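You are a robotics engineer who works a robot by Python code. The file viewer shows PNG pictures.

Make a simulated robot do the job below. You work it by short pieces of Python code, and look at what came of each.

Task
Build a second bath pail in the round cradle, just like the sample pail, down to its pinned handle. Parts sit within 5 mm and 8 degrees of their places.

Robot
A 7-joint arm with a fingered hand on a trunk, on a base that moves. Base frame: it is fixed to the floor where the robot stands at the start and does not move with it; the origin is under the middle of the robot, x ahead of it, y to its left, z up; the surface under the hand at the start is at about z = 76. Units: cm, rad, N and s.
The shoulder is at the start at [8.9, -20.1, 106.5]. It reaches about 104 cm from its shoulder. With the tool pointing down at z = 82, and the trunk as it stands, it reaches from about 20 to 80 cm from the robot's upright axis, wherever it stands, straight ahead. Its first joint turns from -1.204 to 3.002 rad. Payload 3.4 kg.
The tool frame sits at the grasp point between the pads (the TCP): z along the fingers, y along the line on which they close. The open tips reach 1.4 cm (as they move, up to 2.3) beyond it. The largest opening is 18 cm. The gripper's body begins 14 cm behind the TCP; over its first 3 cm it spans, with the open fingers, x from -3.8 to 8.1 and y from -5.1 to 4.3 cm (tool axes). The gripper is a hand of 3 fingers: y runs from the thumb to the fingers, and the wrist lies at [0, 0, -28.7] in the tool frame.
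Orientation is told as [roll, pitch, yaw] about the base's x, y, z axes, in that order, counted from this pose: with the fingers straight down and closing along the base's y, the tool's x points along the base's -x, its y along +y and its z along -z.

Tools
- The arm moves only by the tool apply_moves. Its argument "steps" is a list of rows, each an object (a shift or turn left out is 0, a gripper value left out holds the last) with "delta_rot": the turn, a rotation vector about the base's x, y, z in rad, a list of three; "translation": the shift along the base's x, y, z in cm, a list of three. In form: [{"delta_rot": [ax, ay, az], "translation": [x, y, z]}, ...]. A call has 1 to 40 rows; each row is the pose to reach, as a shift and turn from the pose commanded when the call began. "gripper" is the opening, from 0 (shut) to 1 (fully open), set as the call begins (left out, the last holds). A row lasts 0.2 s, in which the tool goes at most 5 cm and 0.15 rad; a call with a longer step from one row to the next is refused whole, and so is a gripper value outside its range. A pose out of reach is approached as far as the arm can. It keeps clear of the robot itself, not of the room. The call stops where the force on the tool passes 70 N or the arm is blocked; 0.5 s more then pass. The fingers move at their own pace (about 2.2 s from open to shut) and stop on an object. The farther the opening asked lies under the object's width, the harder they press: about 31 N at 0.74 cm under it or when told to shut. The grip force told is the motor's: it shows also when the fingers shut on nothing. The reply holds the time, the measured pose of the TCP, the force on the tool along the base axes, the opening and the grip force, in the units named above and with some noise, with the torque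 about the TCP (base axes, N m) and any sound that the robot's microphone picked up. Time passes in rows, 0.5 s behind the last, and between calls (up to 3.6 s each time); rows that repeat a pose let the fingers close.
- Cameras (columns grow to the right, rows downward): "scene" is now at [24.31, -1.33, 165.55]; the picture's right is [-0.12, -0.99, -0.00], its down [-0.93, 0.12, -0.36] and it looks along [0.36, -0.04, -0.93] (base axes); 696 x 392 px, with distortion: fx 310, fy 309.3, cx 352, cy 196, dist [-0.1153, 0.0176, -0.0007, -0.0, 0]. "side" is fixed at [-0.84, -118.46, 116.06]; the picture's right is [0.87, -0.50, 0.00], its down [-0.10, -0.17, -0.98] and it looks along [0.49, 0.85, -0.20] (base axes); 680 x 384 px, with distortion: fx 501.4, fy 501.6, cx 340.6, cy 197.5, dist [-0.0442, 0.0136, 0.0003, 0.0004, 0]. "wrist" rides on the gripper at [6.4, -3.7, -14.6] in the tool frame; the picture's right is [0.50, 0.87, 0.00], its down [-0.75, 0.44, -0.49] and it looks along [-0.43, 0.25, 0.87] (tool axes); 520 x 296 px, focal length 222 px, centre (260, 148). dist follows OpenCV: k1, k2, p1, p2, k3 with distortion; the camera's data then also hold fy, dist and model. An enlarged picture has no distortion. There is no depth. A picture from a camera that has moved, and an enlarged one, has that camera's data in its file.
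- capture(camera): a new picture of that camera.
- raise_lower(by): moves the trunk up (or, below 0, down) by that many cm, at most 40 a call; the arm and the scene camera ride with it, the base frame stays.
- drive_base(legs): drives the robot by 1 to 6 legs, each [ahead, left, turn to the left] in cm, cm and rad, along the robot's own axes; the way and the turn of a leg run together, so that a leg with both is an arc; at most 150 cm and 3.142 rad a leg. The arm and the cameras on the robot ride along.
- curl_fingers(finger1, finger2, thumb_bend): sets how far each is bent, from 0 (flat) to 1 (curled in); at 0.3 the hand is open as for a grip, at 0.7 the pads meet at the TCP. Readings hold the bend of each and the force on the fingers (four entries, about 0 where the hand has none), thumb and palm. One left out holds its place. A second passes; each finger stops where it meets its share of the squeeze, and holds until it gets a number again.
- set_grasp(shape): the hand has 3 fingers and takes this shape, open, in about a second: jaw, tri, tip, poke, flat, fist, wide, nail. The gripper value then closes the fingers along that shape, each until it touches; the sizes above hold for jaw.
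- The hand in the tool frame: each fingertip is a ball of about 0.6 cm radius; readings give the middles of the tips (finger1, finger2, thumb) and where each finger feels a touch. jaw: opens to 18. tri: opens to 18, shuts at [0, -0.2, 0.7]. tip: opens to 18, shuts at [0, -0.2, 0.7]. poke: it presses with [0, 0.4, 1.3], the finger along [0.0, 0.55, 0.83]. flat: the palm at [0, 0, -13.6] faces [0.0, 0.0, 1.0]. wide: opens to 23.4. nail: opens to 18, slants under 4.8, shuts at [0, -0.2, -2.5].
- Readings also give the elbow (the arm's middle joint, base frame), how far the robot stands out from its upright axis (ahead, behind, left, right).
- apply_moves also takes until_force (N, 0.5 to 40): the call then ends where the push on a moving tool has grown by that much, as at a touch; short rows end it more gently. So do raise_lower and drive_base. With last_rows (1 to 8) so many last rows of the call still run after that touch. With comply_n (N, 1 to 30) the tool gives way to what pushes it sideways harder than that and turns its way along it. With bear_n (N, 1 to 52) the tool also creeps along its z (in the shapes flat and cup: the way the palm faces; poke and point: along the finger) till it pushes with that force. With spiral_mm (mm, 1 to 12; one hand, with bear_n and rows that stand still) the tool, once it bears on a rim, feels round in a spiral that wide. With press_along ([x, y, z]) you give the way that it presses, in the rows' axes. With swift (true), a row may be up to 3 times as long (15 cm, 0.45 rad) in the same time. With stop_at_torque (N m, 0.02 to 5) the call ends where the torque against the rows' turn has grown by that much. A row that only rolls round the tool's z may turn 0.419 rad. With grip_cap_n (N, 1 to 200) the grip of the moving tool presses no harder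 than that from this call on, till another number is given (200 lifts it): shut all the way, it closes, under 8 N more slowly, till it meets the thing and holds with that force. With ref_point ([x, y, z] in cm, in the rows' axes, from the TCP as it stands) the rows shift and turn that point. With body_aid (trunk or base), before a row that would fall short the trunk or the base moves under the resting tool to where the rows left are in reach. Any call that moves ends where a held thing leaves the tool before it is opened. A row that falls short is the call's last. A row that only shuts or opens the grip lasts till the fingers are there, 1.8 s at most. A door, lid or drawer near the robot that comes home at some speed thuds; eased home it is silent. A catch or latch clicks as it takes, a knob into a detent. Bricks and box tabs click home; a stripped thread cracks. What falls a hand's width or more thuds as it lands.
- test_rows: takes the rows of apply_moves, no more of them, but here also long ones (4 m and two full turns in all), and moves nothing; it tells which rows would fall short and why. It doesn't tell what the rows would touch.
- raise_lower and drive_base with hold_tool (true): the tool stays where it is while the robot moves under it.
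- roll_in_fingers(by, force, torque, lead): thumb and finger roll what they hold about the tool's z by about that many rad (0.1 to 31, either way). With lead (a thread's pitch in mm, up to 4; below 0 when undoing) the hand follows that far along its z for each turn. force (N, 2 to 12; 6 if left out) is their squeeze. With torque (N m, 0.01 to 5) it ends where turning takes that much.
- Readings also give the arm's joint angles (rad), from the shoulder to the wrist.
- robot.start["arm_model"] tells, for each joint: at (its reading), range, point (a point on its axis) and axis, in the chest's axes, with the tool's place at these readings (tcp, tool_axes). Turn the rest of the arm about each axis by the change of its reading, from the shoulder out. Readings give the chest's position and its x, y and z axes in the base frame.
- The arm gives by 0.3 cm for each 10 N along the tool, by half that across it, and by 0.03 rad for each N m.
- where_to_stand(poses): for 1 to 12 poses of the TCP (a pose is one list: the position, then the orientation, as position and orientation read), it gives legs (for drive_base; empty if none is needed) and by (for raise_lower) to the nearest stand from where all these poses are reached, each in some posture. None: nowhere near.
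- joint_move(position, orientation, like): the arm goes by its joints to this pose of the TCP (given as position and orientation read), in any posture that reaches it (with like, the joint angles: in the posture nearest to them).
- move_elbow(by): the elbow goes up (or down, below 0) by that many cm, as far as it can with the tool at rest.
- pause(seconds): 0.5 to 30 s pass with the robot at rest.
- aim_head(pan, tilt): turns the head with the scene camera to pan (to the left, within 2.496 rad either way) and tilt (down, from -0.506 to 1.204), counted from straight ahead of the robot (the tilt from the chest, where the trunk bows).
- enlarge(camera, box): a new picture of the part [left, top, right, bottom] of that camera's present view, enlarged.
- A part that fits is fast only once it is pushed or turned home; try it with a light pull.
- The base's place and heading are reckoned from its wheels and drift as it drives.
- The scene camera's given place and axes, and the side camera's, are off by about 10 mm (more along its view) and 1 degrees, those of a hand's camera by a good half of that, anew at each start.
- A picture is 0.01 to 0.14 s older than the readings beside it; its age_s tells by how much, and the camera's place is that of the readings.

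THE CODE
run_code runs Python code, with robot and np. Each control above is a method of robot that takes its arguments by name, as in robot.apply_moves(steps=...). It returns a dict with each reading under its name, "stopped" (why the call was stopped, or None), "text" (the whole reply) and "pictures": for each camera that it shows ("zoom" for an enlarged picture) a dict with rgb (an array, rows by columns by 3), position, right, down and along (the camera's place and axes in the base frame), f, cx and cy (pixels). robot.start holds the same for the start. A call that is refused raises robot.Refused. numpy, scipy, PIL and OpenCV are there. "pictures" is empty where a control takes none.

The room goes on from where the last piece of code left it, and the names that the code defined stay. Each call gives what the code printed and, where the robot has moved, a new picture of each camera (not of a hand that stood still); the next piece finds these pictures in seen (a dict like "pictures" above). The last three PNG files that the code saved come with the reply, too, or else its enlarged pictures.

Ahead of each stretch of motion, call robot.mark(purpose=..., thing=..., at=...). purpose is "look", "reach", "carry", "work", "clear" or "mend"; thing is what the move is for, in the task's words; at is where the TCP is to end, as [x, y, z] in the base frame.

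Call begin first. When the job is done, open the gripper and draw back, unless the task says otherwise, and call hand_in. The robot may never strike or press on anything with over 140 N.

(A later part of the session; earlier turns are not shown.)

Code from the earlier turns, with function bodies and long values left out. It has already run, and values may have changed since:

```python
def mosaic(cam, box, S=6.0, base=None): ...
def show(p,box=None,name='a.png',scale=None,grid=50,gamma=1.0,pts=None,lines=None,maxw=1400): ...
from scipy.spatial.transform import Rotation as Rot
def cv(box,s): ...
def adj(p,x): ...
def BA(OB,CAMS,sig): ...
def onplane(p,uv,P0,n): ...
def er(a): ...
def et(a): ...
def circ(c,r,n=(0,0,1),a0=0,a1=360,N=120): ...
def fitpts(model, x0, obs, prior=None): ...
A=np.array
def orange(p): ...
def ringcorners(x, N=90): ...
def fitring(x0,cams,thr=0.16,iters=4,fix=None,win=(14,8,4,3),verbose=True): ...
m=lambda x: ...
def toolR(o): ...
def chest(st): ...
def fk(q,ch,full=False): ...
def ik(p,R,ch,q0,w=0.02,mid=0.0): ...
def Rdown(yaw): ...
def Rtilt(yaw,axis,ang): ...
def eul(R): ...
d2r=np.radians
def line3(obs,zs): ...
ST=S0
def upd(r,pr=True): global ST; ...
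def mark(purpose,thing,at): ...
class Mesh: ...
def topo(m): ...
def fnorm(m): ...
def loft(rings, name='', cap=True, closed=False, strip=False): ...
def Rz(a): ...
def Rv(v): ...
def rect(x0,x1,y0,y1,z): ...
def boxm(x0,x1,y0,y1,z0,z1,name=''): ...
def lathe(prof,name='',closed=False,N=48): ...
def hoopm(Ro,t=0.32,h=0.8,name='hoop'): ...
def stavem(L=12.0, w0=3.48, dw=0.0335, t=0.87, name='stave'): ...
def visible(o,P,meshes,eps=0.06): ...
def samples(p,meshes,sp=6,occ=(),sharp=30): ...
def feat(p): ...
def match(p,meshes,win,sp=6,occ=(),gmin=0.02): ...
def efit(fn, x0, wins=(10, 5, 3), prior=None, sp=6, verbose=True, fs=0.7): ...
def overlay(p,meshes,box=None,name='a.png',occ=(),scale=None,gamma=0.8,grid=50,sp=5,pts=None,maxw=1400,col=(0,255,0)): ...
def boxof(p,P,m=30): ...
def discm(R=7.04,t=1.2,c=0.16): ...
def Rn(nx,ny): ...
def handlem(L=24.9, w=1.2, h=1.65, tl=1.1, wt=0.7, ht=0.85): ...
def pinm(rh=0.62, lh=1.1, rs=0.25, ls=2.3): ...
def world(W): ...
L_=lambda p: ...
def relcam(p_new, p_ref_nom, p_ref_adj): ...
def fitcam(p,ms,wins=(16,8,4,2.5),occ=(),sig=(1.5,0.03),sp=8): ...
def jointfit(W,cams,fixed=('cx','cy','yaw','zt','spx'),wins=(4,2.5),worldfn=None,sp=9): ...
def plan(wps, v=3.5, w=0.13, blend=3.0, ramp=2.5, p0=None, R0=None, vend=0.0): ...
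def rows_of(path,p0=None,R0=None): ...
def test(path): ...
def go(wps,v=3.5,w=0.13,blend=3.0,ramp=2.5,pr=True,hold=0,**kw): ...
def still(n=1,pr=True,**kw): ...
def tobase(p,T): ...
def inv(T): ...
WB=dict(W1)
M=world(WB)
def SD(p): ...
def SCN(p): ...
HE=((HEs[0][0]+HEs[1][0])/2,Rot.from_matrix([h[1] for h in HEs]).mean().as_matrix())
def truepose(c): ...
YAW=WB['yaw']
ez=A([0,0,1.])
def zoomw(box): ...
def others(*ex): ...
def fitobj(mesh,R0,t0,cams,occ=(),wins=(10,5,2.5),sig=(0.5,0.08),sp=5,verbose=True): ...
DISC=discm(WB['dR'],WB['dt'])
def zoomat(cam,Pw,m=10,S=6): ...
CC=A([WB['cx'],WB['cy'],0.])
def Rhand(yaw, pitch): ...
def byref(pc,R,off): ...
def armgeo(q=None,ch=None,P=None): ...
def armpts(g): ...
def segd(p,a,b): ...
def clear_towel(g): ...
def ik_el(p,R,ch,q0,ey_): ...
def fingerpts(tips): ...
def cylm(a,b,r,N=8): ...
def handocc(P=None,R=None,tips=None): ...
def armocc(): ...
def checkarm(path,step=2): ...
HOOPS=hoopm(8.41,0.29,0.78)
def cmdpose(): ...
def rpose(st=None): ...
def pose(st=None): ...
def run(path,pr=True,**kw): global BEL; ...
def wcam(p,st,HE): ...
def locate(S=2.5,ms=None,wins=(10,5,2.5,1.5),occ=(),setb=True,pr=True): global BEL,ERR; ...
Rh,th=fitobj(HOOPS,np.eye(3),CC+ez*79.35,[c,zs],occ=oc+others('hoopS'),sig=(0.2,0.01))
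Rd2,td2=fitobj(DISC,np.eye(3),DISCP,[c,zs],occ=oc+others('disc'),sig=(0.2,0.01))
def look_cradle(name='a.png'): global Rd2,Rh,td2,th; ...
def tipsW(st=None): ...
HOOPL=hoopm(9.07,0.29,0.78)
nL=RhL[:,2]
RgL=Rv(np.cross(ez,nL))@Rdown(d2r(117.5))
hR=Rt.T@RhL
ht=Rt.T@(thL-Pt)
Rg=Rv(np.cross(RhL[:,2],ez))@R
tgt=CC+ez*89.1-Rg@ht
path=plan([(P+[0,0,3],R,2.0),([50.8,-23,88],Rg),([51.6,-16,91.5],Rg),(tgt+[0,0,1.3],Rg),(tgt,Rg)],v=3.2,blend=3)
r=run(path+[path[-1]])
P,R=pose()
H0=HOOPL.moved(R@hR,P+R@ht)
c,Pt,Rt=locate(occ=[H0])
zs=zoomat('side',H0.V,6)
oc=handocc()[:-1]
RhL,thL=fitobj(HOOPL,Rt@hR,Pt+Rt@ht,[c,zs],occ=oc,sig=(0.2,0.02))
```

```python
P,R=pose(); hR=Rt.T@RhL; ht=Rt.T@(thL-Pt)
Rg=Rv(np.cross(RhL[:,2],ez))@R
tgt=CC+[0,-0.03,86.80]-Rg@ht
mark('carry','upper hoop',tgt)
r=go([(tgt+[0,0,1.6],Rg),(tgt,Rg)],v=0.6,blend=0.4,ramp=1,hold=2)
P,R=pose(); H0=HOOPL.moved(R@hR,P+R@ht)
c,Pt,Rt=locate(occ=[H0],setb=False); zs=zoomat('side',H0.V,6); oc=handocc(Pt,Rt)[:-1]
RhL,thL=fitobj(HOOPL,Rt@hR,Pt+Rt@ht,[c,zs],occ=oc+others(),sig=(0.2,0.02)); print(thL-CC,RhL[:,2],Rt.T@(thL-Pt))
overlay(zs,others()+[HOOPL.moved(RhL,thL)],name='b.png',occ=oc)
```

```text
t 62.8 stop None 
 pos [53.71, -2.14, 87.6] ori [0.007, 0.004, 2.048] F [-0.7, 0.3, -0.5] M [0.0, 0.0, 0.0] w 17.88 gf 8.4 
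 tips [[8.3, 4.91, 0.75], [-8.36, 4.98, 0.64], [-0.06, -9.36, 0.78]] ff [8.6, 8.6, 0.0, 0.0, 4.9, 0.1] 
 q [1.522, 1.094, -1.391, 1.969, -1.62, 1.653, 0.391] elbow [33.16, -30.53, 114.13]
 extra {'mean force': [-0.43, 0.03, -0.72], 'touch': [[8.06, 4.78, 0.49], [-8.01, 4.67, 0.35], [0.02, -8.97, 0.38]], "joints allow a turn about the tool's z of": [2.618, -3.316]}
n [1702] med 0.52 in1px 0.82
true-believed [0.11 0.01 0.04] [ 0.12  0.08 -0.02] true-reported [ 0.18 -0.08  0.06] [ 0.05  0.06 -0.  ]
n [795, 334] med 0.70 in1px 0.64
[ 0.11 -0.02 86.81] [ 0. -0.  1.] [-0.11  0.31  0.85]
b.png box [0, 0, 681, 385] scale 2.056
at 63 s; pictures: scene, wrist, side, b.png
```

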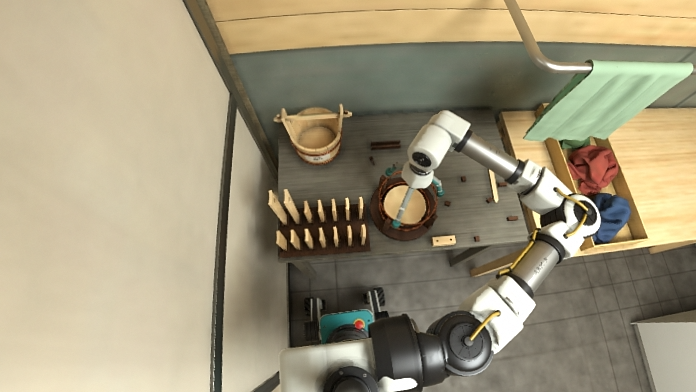

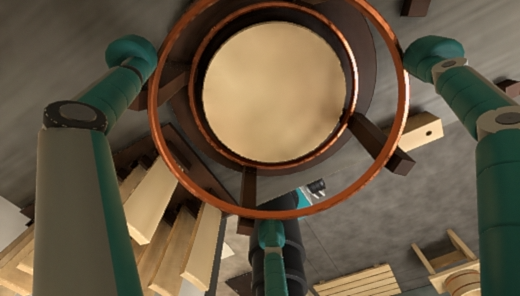

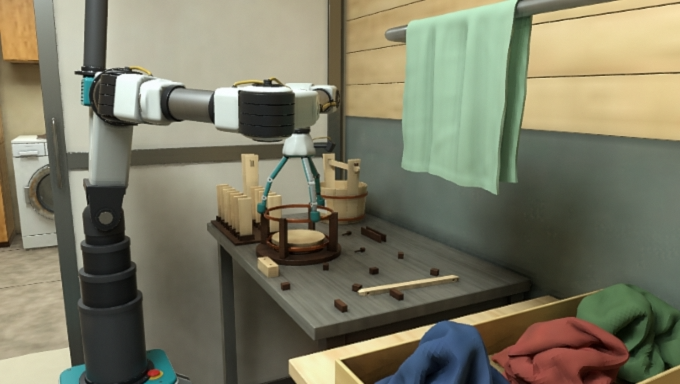

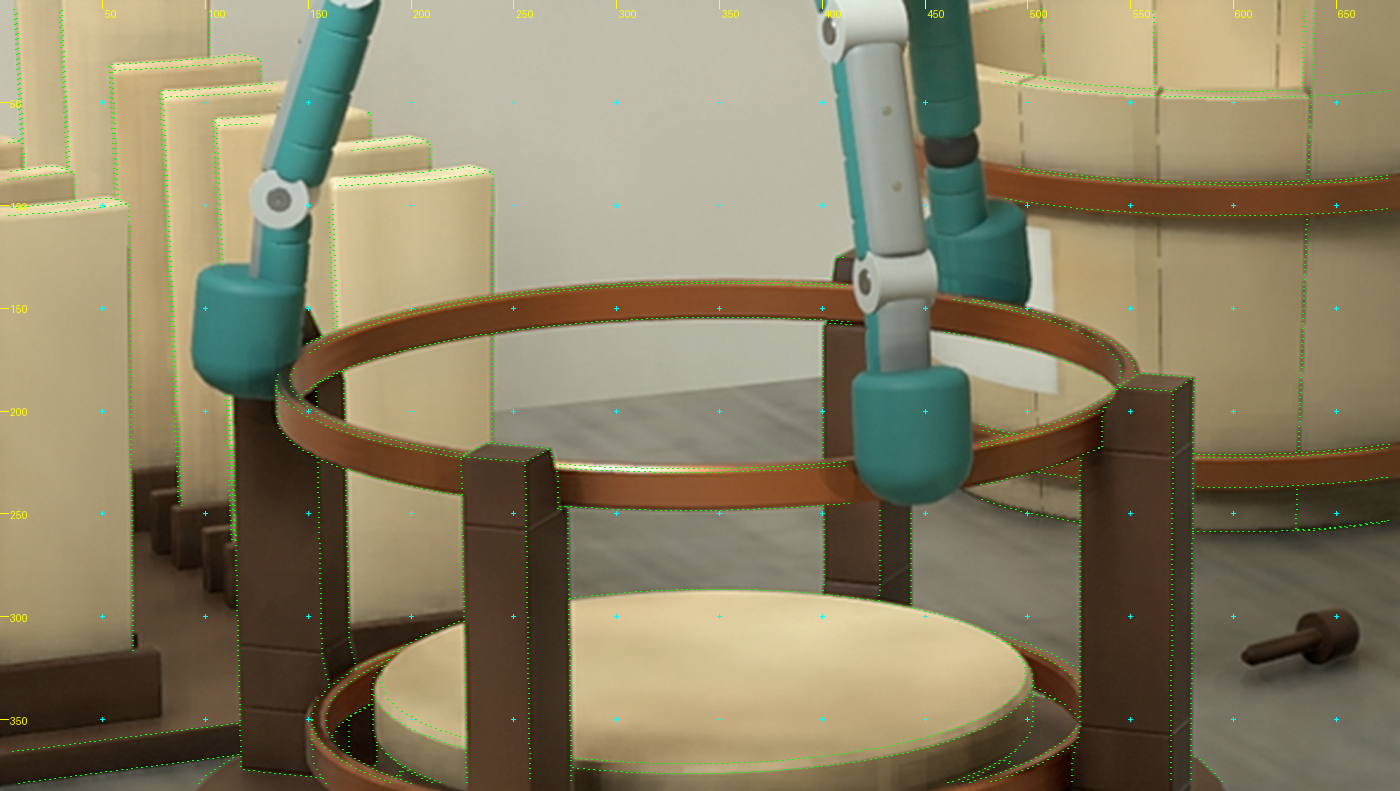

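```python
P,R=pose(); mark('carry','upper hoop',P+[-0.12,-0.02,-0.04])
r=run([(P+[-0.12,-0.02,-0.04],R)],pr=False)
mark('clear','upper hoop',P+[0,0,5])
P,R=pose()
r=run([(P,R)]*2+plan([(P+[0,0,5],R)],v=2.5,ramp=2),gripper=0.83)
M['hoopL']=HOOPL.moved(np.eye(3),CC+ez*86.8)
c,Pt,Rt=locate(ms=others('hoopL','hoopS','disc'),occ=[M['hoopL'],M['hoopS'],M['disc']]); oc=handocc()[:-1]
zs=zoomat('side',np.r_[M['hoopL'].V,M['base'].V],6)
RhL,thL=fitobj(HOOPL,np.eye(3),CC+ez*86.8,[c,zs],occ=oc+others('hoopL'),sig=(0.2,0.01)); print('upper',thL-CC,RhL[:,2]); M['hoopL']=HOOPL.moved(RhL,thL)
Rh,th=fitobj(HOOPS,Rh,th,[c,zs],occ=oc+others('hoopS'),sig=(0.2,0.01)); print('lower',th-CC,Rh[:,2]); M['hoopS']=HOOPS.moved(Rh,th)
Rd2,td2=fitobj(DISC,Rd2,td2,[c,zs],occ=oc+others('disc'),sig=(0.2,0.01)); print('disc',td2-CC,Rd2[:,2]); M['disc']=DISC.moved(Rd2,td2)
show(zs,name='b.png',gamma=0.7); show(c,name='a.png',gamma=0.7)
VIEW_C=(c,zs)
```

```text
t 66.1 stop None 
 pos [53.63, -2.3, 92.48] ori [0.009, 0.011, 2.05] F [0.1, 0.5, 0.2] M [0.02, -0.02, -0.01] w 19.27 gf 0.0 
 tips [[9.08, 5.21, 0.31], [-8.98, 5.2, 0.37], [-0.01, -10.3, 0.37]] ff [0.1, 0.1, 0.0, 0.1, 0.1, 0.1] 
 q [1.592, 1.084, -1.34, 1.965, -1.552, 1.751, 0.401] elbow [33.7, -30.33, 115.94]
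 extra {"joints allow a turn about the tool's z of": [2.618, -3.316]}
n [889] med 0.40 in1px 0.91
true-believed [ 0.11 -0.02  0.04] [-0.27  0.18  0.12] true-reported [0.14 0.03 0.14] [0.07 0.24 0.02]
n [690, 411] med 0.64 in1px 0.64
upper [ 0.04 -0.1  86.75] [ 0. -0.  1.]
n [574, 220] med 0.75 in1px 0.63
lower [-0.01 -0.09 79.46] [ 0. -0.  1.]
n [313, 207] med 0.24 in1px 0.82
disc [-0.04 -0.06 79.96] [ 0. -0.  1.]
b.png box [0, 0, 682, 442] scale 2.053
a.png box [0, 0, 1300, 740] scale 1.077
at 66 s; pictures: scene, wrist, side, b.png, a.png
```

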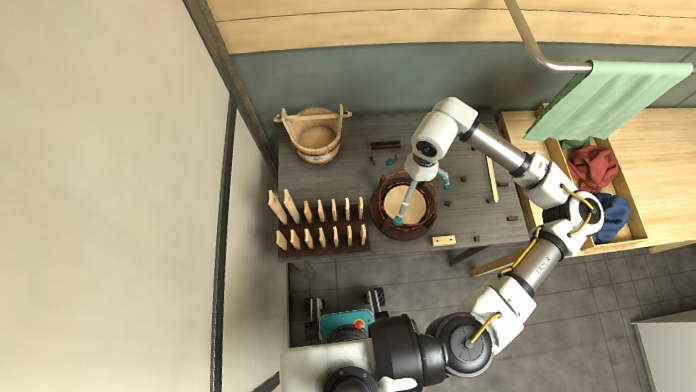

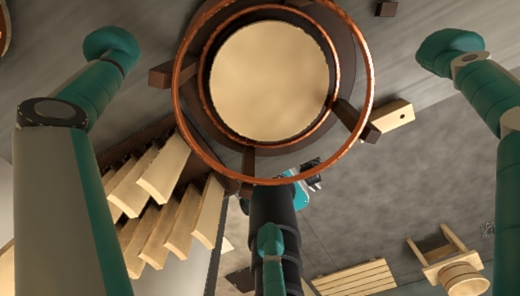

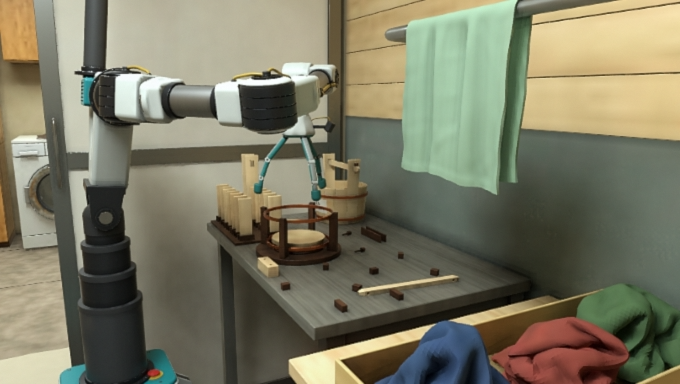

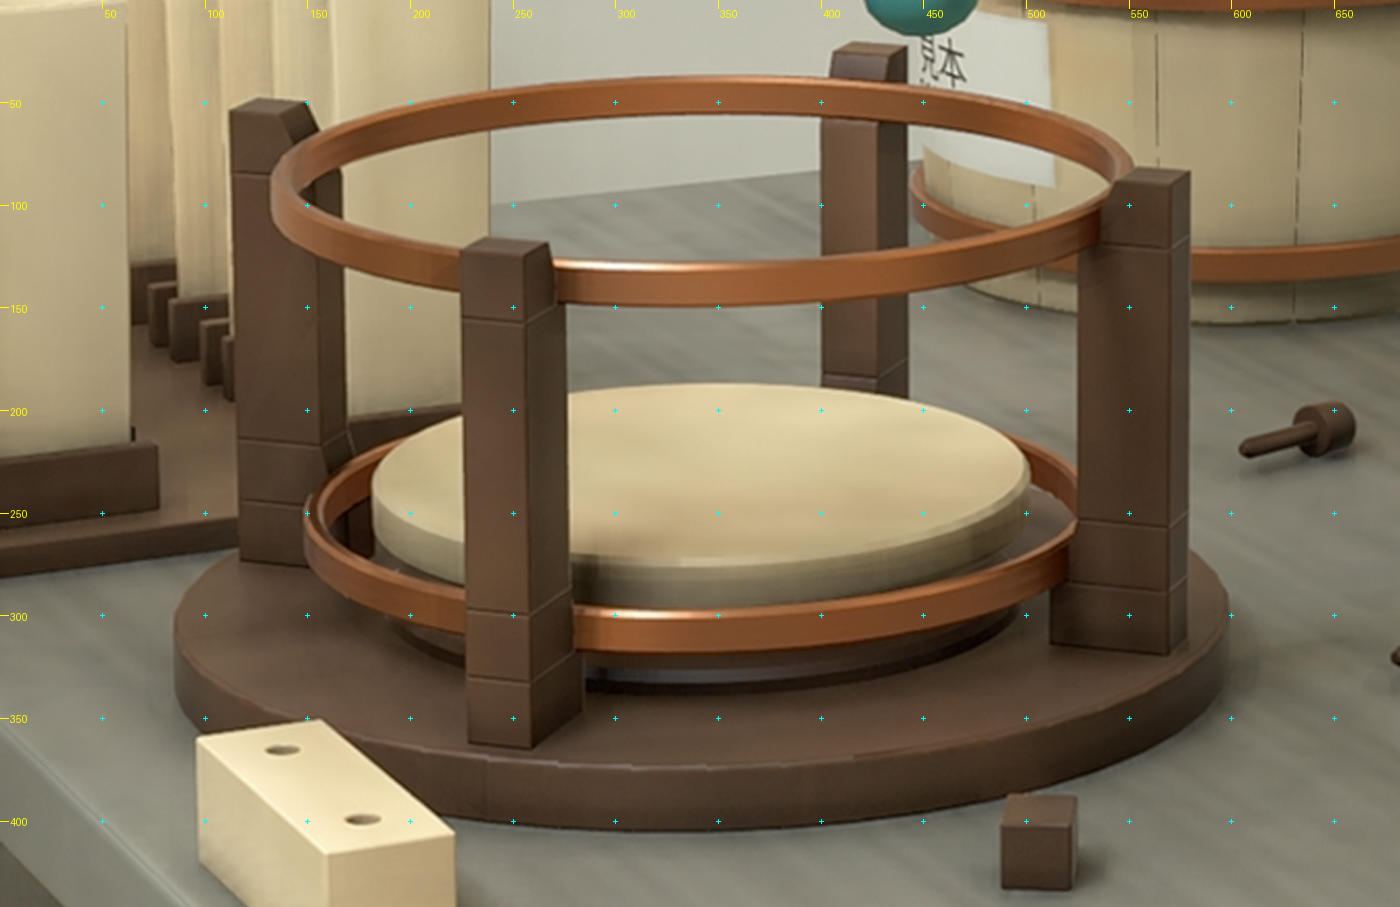

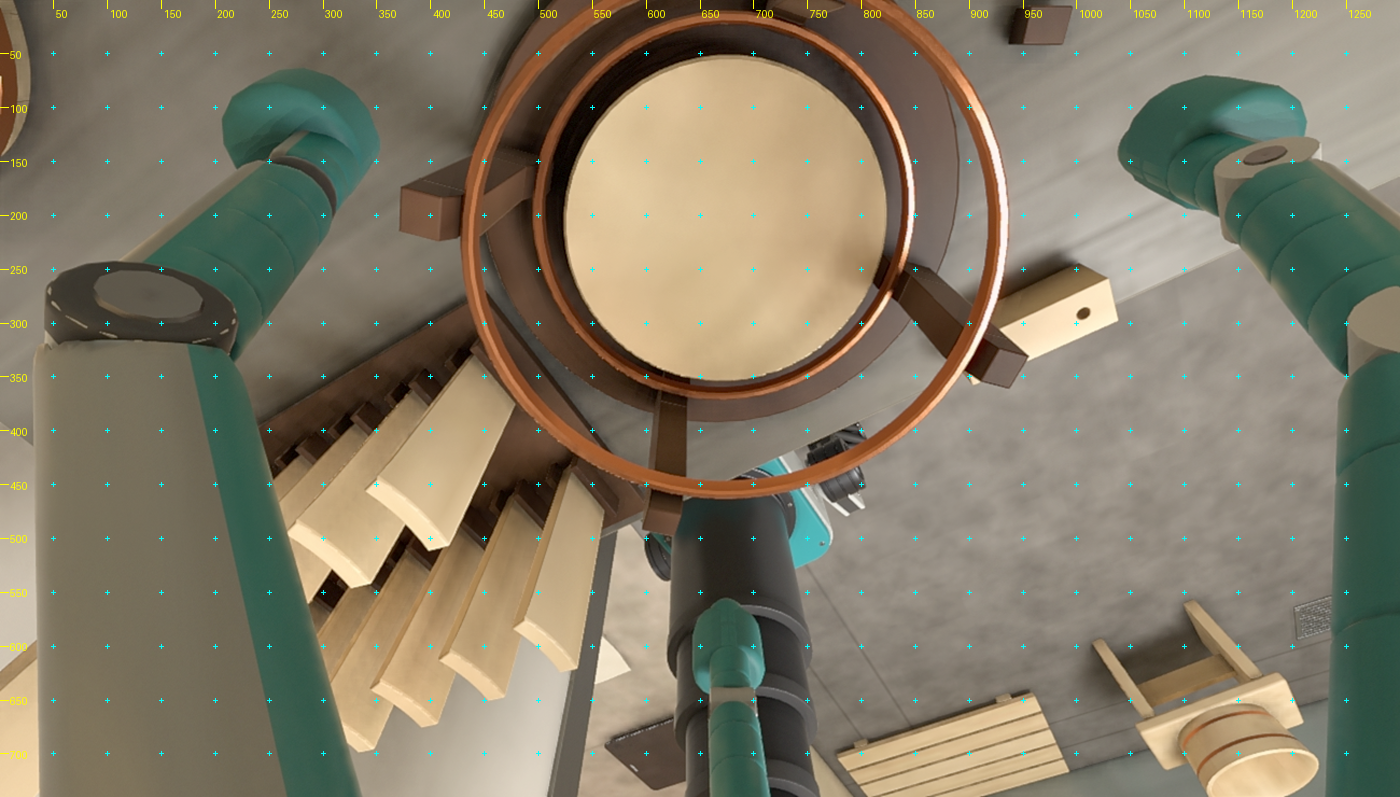

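```python
src6=r'''
from scipy.spatial import cKDTree
def cloud(m,h=0.25):
    T=topo(m)[1]; out=[m.V]
    for a,b,c in m.V[T]:
        L=[np.linalg.norm(b-a),np.linalg.norm(c-b),np.linalg.norm(a-c)]; i=int(np.argmin(L)); a,b,c=[(c,a,b),(a,b,c),(b,c,a)][i]
        n=int(max(L)/h)+1; k=int(min(L)/h)+1
        u,v=np.meshgrid(np.arange(1,n+1)/n,np.arange(k+1)/k); u=u.ravel()[:,None]; v=v.ravel()[:,None]
        out.append(a+u*((b-a)*(1-v)+(c-a)*v))
    return np.concatenate(out)
_cl={}
def obstacles(ex=()):
    P=[];N=[]
    for k,m in M.items():
        if k in ex: continue
        if id(m) not in _cl: _cl[id(m)]=(m,cloud(m))
        P.append(_cl[id(m)][1]); N+=[k]*len(P[-1])
    return cKDTree(np.concatenate(P)),N
def handspheres(tips):
    S=[]
    for f in fingerpts(tips):
        for i in range(3):
            for t in np.linspace(0,1,9): S.append(np.r_[f[i]+t*(f[i+1]-f[i]),[0.85,0.75,0.65][i]])
    for z in(-17.5,-20,-23,-26): S.append([0,0,z,4.6])
    for a in range(0,360,40): S.append([3.2*np.cos(np.radians(a)),3.2*np.sin(np.radians(a)),-14.8,1.4])
    S+=[[5.3,-4.4,-15,2.2],[6.4,-3.7,-15.3,2.2]]
    return np.array(S)
def tipsr(r): return [list(r*er(a)+[0,0,0.72]) for a in np.radians([30,150,270])]
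def clearance(path,tips=None,held=None,ex=(),skip=0,p0=True,pr=True):
    tr,N=obstacles(ex); S=handspheres(tips or ST['fingertips']); H=cloud(held,0.5) if held is not None else None
    pp=([pose()] if p0 else [])+list(path); wh=(9,'',0); wo=(9,'',0)
    for i in range(skip,len(pp)-1):
        rv=Rot.from_matrix(pp[i+1][1]@pp[i][1].T).as_rotvec()
        for t in(0.25,0.5,0.75,1):
            P=pp[i][0]+t*(pp[i+1][0]-pp[i][0]); R=Rv(rv*t)@pp[i][1]
            d,j=tr.query(S[:,:3]@R.T+P,distance_upper_bound=8); d=d-S[:,3]; a=d.argmin()
            if d[a]<wh[0]: wh=(round(d[a],2),N[j[a]],i)
            if H is not None:
                d,j=tr.query(H@R.T+P,distance_upper_bound=2); a=d.argmin()
                if d[a]<wo[0]: wo=(round(d[a],2),N[j[a]],i)
    if pr: print('clearance hand',wh,'held',wo,'of',len(path),'rows')
    return wh,wo
RTS=np.array([[0,1.,0],[1,0,0],[0,0,-1]])
LEAN=np.radians(5.0)
def rackpose(nm):
    row='NF'.index(nm[0]); i=int(nm[1]); R=Rz(YAW)
    return R@Rz(-np.pi/2),CC+R@np.array([WB['sx']+row*WB['sdx'],WB['sy']+i*WB['sdy'],WB['zr']])
def istall(nm): return nm in('F5','F6')
def slen(nm): return WB['LT'] if istall(nm) else WB['L']
def smesh(nm): return STAVET if istall(nm) else STAVE
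def graspof(nm,depth=1.05):
    R,t=rackpose(nm); return t+R@np.array([0.27,0,slen(nm)-depth+0.68]),R@RTS
def phi(k): return YAW+np.pi/2+k*2*np.pi/14
def slotpose(ph,r,z,lat=0.0,lean=None):
    return Rz(ph)@Rv([0,LEAN if lean is None else lean,0]),CA+er(ph)*r+et(ph)*lat+np.array([0,0,z])
def toolfor(Rs,ts,rel):
    R=Rs@rel[0].T; return ts-R@rel[1],R
def describe(Rs,ts,L):
    top=ts+Rs[:,2]*L; f=ts-CA; t=top-CA; a=np.arctan2(f[1],f[0]); b=np.arctan2(t[1],t[0]); kk=lambda x:((x-YAW-np.pi/2)/(2*np.pi/14)+0.5)%14-0.5
    yw=np.arctan2(Rs[1,0],Rs[0,0]); k=round(kk(a))
    return 'slot %d foot r %.2f z %.2f lat %+.2f | top r %.2f lat %+.2f | lean %.1f side %.1f twist %.1f'%(k,np.hypot(f[0],f[1]),ts[2],f@et(phi(k)),np.hypot(t[0],t[1]),t@et(phi(k)),np.degrees(np.arcsin(Rs[:,2]@er(phi(k)))),np.degrees(np.arcsin(Rs[:,2]@et(phi(k)))),np.degrees((yw-phi(k)+np.pi)%(2*np.pi)-np.pi))
'''
open('tools6.py','w').write(src6); exec(src6)
CA=CC+[0,-0.07,0]; STAVE=stavem(WB['L'],WB['w0'],WB['dw'],WB['t']); STAVET=stavem(WB['LT'],WB['w0'],WB['dw'],WB['t'])
GP,GR=graspof('F0'); print(GP)
P,R=pose()
path=plan([(GP+[0,-2,8],GR),(GP+[0,0,6],GR),(GP+[0,0,2.6],GR)],v=3,blend=2.5); test(path); clearance(path,tips=tipsr(2.0)); clearance(path[:6],tips=tipsr(8)); print(A([p for p,_ in path]))
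```

```text
[52.87 12.24 88.49]
13 rows: every row is in reach
fingertips at the last pose, as now bent (base frame): [[61.5, 6.6, 90.7], [43.5, 7.4, 90.5], [53.2, 22.5, 90.6]]
clearance hand (np.float64(1.15), 'F0', 12) held (9, '', 0) of 13 rows
clearance hand (np.float64(3.81), 'post0', 1) held (9, '', 0) of 6 rows
[[53.75 -1.94 92.72]
 [53.68 -1.07 92.99]
 [53.59  0.3  93.42]
 [53.48  1.75 93.87]
 [53.38  3.21 94.32]
 [53.27  4.67 94.77]
 [53.16  6.12 95.22]
 [53.06  7.58 95.67]
 [52.95  9.03 96.12]
 [52.87 11.   95.69]
 [52.87 12.2  93.41]
 [52.87 12.24 91.72]
 [52.87 12.24 91.09]]
at 66 s; pictures: scene, wrist, side
```

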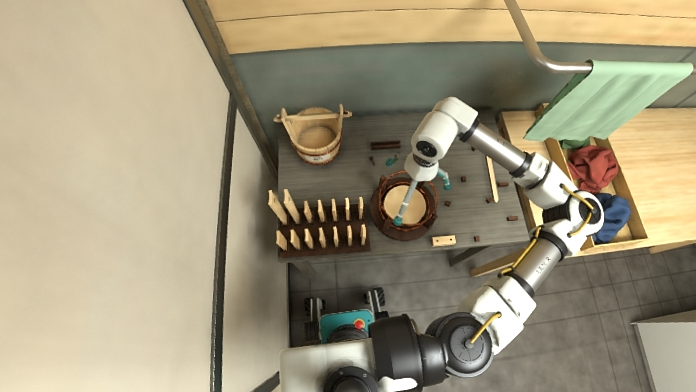

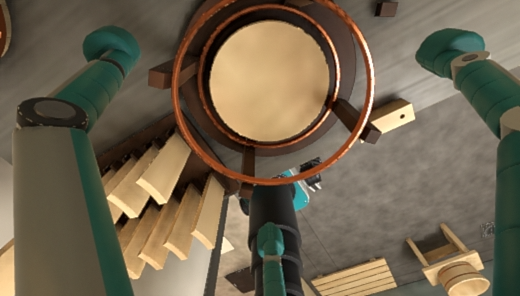

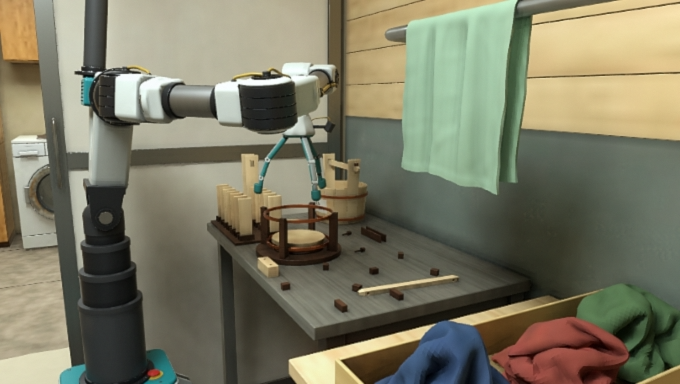

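```python
mark('reach','stave',GP)
r=run(path,gripper=2.9/23.4)
c,Pt,Rt=locate(); oc=handocc()[:-1]
Rs,ts=fitobj(STAVE,*rackpose('F0'),[c],occ=oc+others('F0'),sig=(0.1,0.01),wins=(5,2.5)); print(ts-rackpose('F0')[1],np.degrees(Rot.from_matrix(Rs@rackpose('F0')[0].T).as_rotvec()))
overlay(c,others(),name='a.png',occ=oc)
```

```text
t 69.2 stop None 
 pos [52.63, 12.09, 91.05] ori [-0.005, 0.003, 3.093] F [0.9, 1.1, -0.8] M [0.05, 0.0, 0.01] w 2.79 gf 0.1 
 tips [[1.77, 1.03, 0.65], [-1.82, 1.03, 0.72], [0.01, -2.0, 0.69]] ff [0.0, 0.0, 0.1, 0.0, 0.1, 0.1] 
 q [1.567, 0.744, -1.372, 1.965, -1.592, 1.716, -0.311] elbow [42.91, -21.48, 114.79]
 extra {"joints allow a turn about the tool's z of": [3.316, -2.618]}
n [2170] med 0.46 in1px 0.81
true-believed [-0.02 -0.11 -0.02] [ 0.34  0.03 -0.14] true-reported [0.22 0.04 0.02] [0.07 0.22 0.19]
n [72] med 0.22 in1px 0.74
[ 0.    0.02 -0.05] [ 0.15  0.02 -0.36]
a.png box [0, 0, 1300, 740] scale 1.077
at 69 s; pictures: scene, wrist, side, a.png
```

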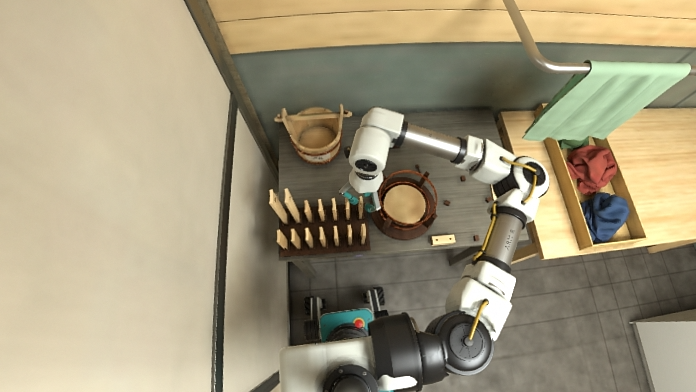

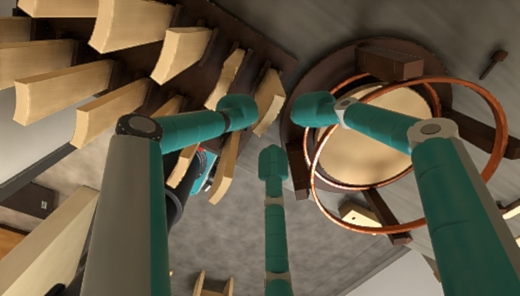

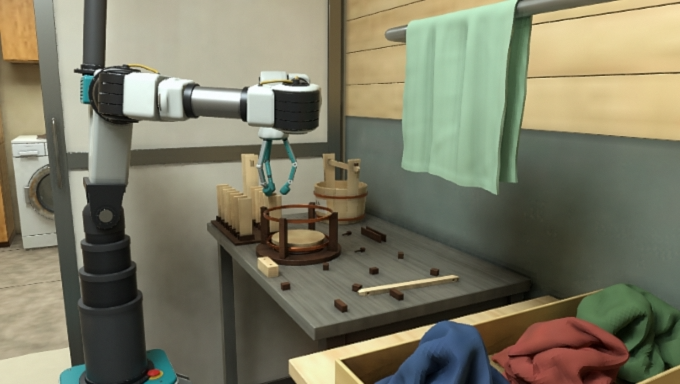

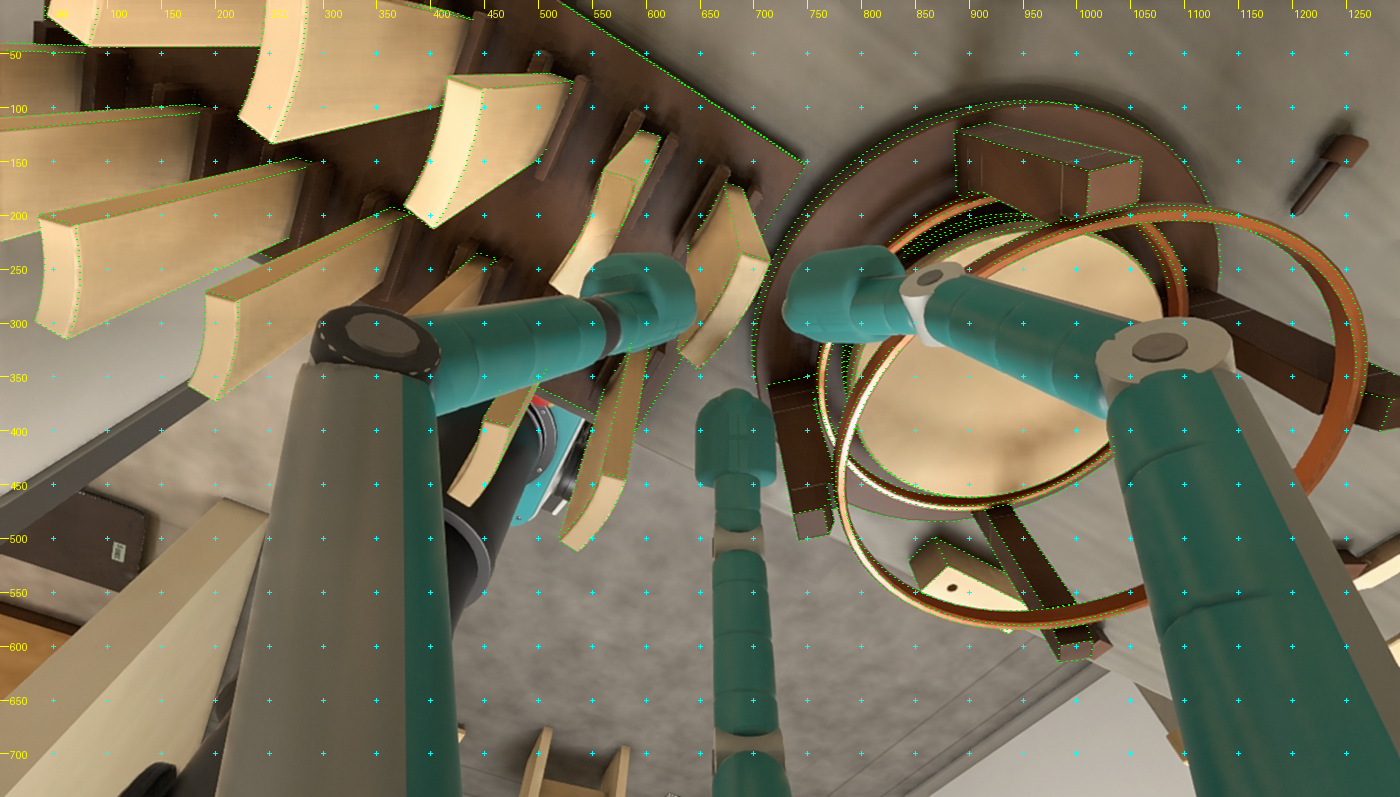

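```python
mark('reach','stave',GP)
r=go([(GP,GR)],v=1.2,ramp=1.5,pr=False)
r=still(1,gripper=0.75/23.4,grip_cap_n=10)
c,Pt,Rt=locate(ms=others('F0'),occ=[M['F0']],setb=False); oc=handocc(Pt,Rt)[:-1]
def stavecams(Rs,ts,nm,scene=True):
    m=smesh(nm).moved(Rs,ts); cams=[]
    cams.append(zoomat('side',m.V,5))
    if scene: cams.append(zoomat('scene',m.V,5))
    return cams
zw=wcam(mosaic('wrist',[215,55,345,175],S=5),ST,HE)
for k in('position','right','down','along'): zw[k]=c[k]
Rs,ts=fitobj(STAVE,*rackpose('F0'),[zw],occ=oc+others('F0'),sig=(0.1,0.02),wins=(8,4,2.5)); print(ts-rackpose('F0')[1],np.degrees(Rot.from_matrix(Rs@rackpose('F0')[0].T).as_rotvec()))
print('tips in stave frame',(Pt+A(ST['fingertips'])@Rt.T-ts)@Rs)
overlay(zw,[STAVE.moved(Rs,ts)],name='a.png',occ=oc)
```

```text
t 71.8 stop None 
 pos [52.73, 12.18, 88.41] ori [0.001, 0.002, 3.094] F [-0.2, 0.1, -2.0] M [0.02, 0.01, -0.01] w 1.19 gf 9.8 
 tips [[0.48, 0.41, 0.47], [-0.54, 0.5, 0.51], [-0.02, -1.22, 0.61]] ff [7.0, 7.4, 0.0, 0.0, 10.1, 0.0] 
 q [1.529, 0.738, -1.396, 1.962, -1.637, 1.689, -0.311] elbow [43.09, -21.64, 113.62]
 extra {'mean force': [0.14, 0.04, 0.09], 'touch': [[0.26, 0.18, 0.57], [-0.3, 0.26, 0.54], [-0.02, -0.93, 0.63]], "joints allow a turn about the tool's z of": [3.316, -2.618]}
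n [2091] med 0.43 in1px 0.80
true-believed [0.01 0.02 0.02] [-0.04  0.13 -0.17] true-reported [0.15 0.08 0.1 ] [0.03 0.24 0.1 ]
n [143] med 0.16 in1px 0.91
[ 0.08  0.01 -0.05] [-0.09 -1.03  0.96]
tips in stave frame [[ 0.69  0.6  11.13]
 [ 0.76 -0.42 11.11]
 [-0.95  0.13 11.  ]]
a.png box [0, 0, 650, 600] scale 1.667
at 72 s; pictures: scene, wrist, side, a.png
```

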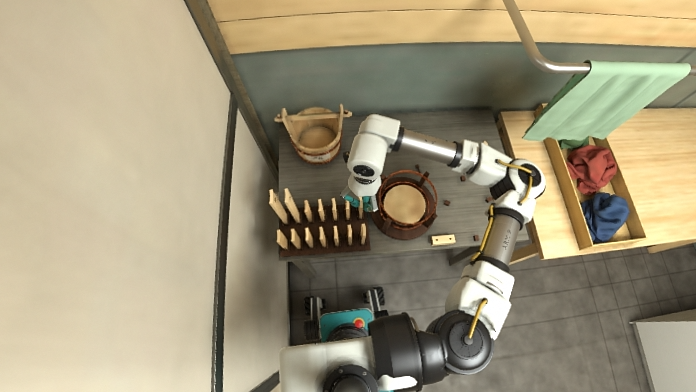

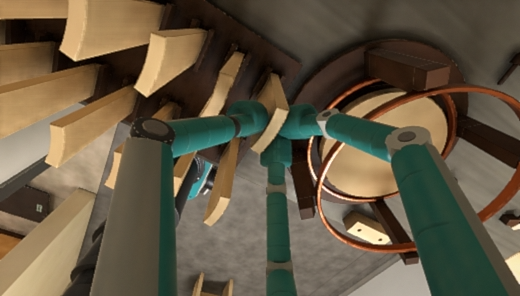

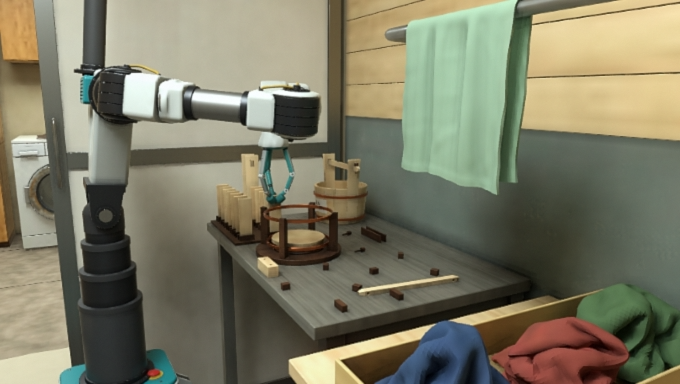

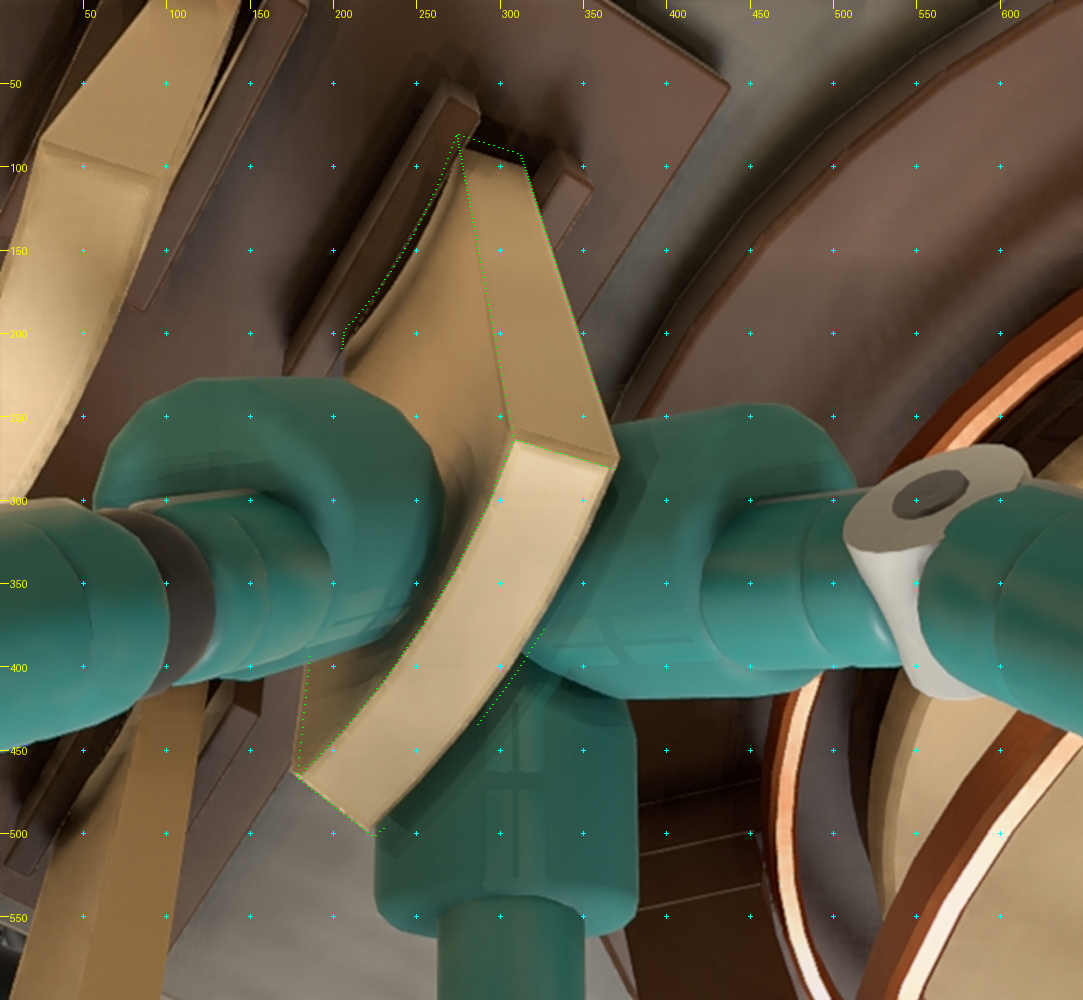

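```python
REL=(Rt.T@Rs,Rt.T@(ts-Pt)); print(REL[1])
HELD='F0'; del M['F0']
def yawof(R): return np.arctan2(R[1,1],R[0,1])-np.pi/2
def turnwps(P0,R0,P1,R1,y0,y1,n=3):
    # waypoints for a long turn about the upright, from yaw y0 to y1 (unwrapped)
    T0=R0@Rdown(y0).T; T1=R1@Rdown(y1).T; a=Rot.from_matrix(T0).as_rotvec(); b=Rot.from_matrix(T1).as_rotvec()
    return [(P0+(P1-P0)*t,Rv(a+(b-a)*t)@Rdown(y0+(y1-y0)*t)) for t in np.arange(1,n+1)/n]
P,R=pose(); k=10
Pa,Ra=toolfor(*slotpose(phi(k),7.9,89.5),REL)
y0=YAW+np.pi; y1=phi(k)-np.pi/2
wps=[(P+[0,0,3],R,2.0),(P+[0,0,12.3],Rdown(y0+0.15*(y1-y0)))]+turnwps(P+[0,0,13.3],R,Pa+[0,0,1.0],Ra,y0+0.0,y1,2)[:1]+[(Pa,Ra)]
path=plan(wps,v=3.5,w=0.14,blend=3); test(path); clearance(path,held=STAVE.moved(*REL),skip=3); checkarm(path)
```

```text
[ 0.09 -0.27 11.61]
15 rows: every row is in reach
fingertips at the last pose, as now bent (base frame): [[62.7, -4.2, 100.4], [62.5, -5.2, 100.4], [61.0, -4.2, 100.5]]
clearance hand (np.float64(3.96), 'F1', 3) held (9, '', 0) of 15 rows
towel/rail clearance [11.19  6.61] end q [ 1.68  0.9  -1.27  1.5  -1.53  1.95 -2.24] elbow [ 38.89 -26.42 118.47]
at 72 s; pictures: scene, wrist, side
```

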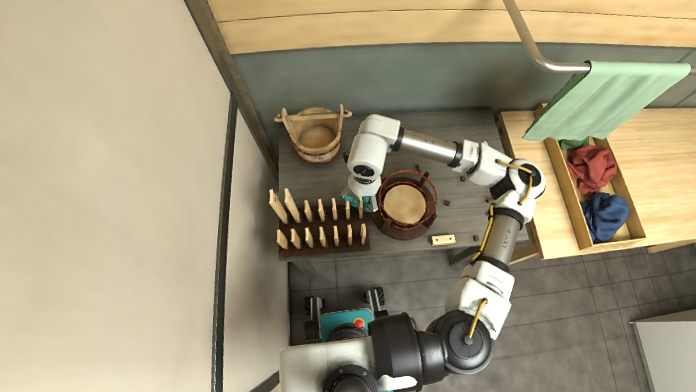

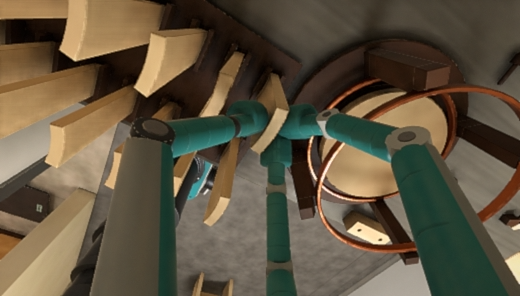

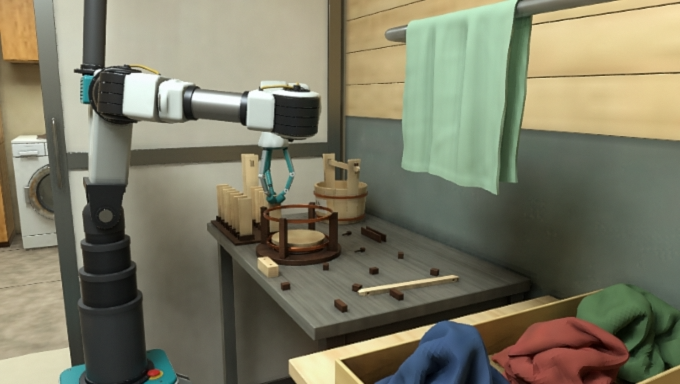

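```python
mark('carry','stave',Pa)
r=run(path+[path[-1]])
def wz(c,box,S=5):
    z=mosaic('wrist',box,S=S)
    for k_ in('position','right','down','along'): z[k_]=c[k_]
    return z
P,R=pose(); S0_=STAVE.moved(R@REL[0],P+R@REL[1])
c,Pt,Rt=locate(occ=[S0_]); oc=handocc()[:-1]
zw=wz(c,[215,55,345,175]); zs,zc=stavecams(Rt@REL[0],Pt+Rt@REL[1],'F0')
Rs,ts=fitobj(STAVE,Rt@REL[0],Pt+Rt@REL[1],[zw,zs,zc],occ=handocc()+armocc(),sig=(0.4,0.05),wins=(14,8,4,2.5)); print(describe(Rs,ts,WB['L']))
REL2=(Rt.T@Rs,Rt.T@(ts-Pt)); print(REL2[1],np.degrees(Rot.from_matrix(REL2[0]@RTS).as_rotvec()))
overlay(zw,[STAVE.moved(Rs,ts)],name='a.png',occ=oc); overlay(zs,[STAVE.moved(Rs,ts)],boxof(zs,STAVE.moved(Rs,ts).V,40),name='b.png',occ=oc); overlay(zc,[STAVE.moved(Rs,ts)],name='c.png',occ=oc)
```

```text
t 75.2 stop None 
 pos [62.31, -4.72, 100.9] ori [-0.084, -0.017, -1.861] F [0.0, 0.8, 0.5] M [0.02, 0.03, 0.01] w 1.1 gf 9.8 
 tips [[0.49, 0.22, 0.67], [-0.47, 0.24, 0.53], [-0.01, -1.23, 0.74]] ff [6.9, 6.8, 0.0, 0.0, 11.5, 0.1] 
 q [1.785, 0.927, -1.431, 1.524, -1.454, 1.878, -2.224] elbow [38.02, -26.52, 120.94]
 extra {'touch': [[0.34, -0.13, 0.64], [-0.38, -0.03, 0.59], [0.04, -1.03, 0.66]], "joints allow a turn about the tool's z of": [5.236, -0.698]}
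n [895] med 0.41 in1px 0.86
true-believed [ 0.02  0.17 -0.02] [-0.07 -0.22 -0.22] true-reported [0.06 0.28 0.12] [-0.28  0.03  0.07]
n [0, 140, 88] med 0.27 in1px 0.94
slot 10 foot r 8.12 z 89.93 lat -0.21 | top r 8.55 lat +0.26 | lean 2.1 side 2.2 twist -0.1
[-0.3  -0.11 11.14] [-2.72 -1.07 -1.19]
a.png box [0, 0, 650, 600] scale 1.667
b.png box [276, 3, 402, 363] scale 2.778
c.png box [0, 0, 718, 402] scale 1.950
at 75 s; pictures: scene, wrist, side, a.png, b.png, c.png
```

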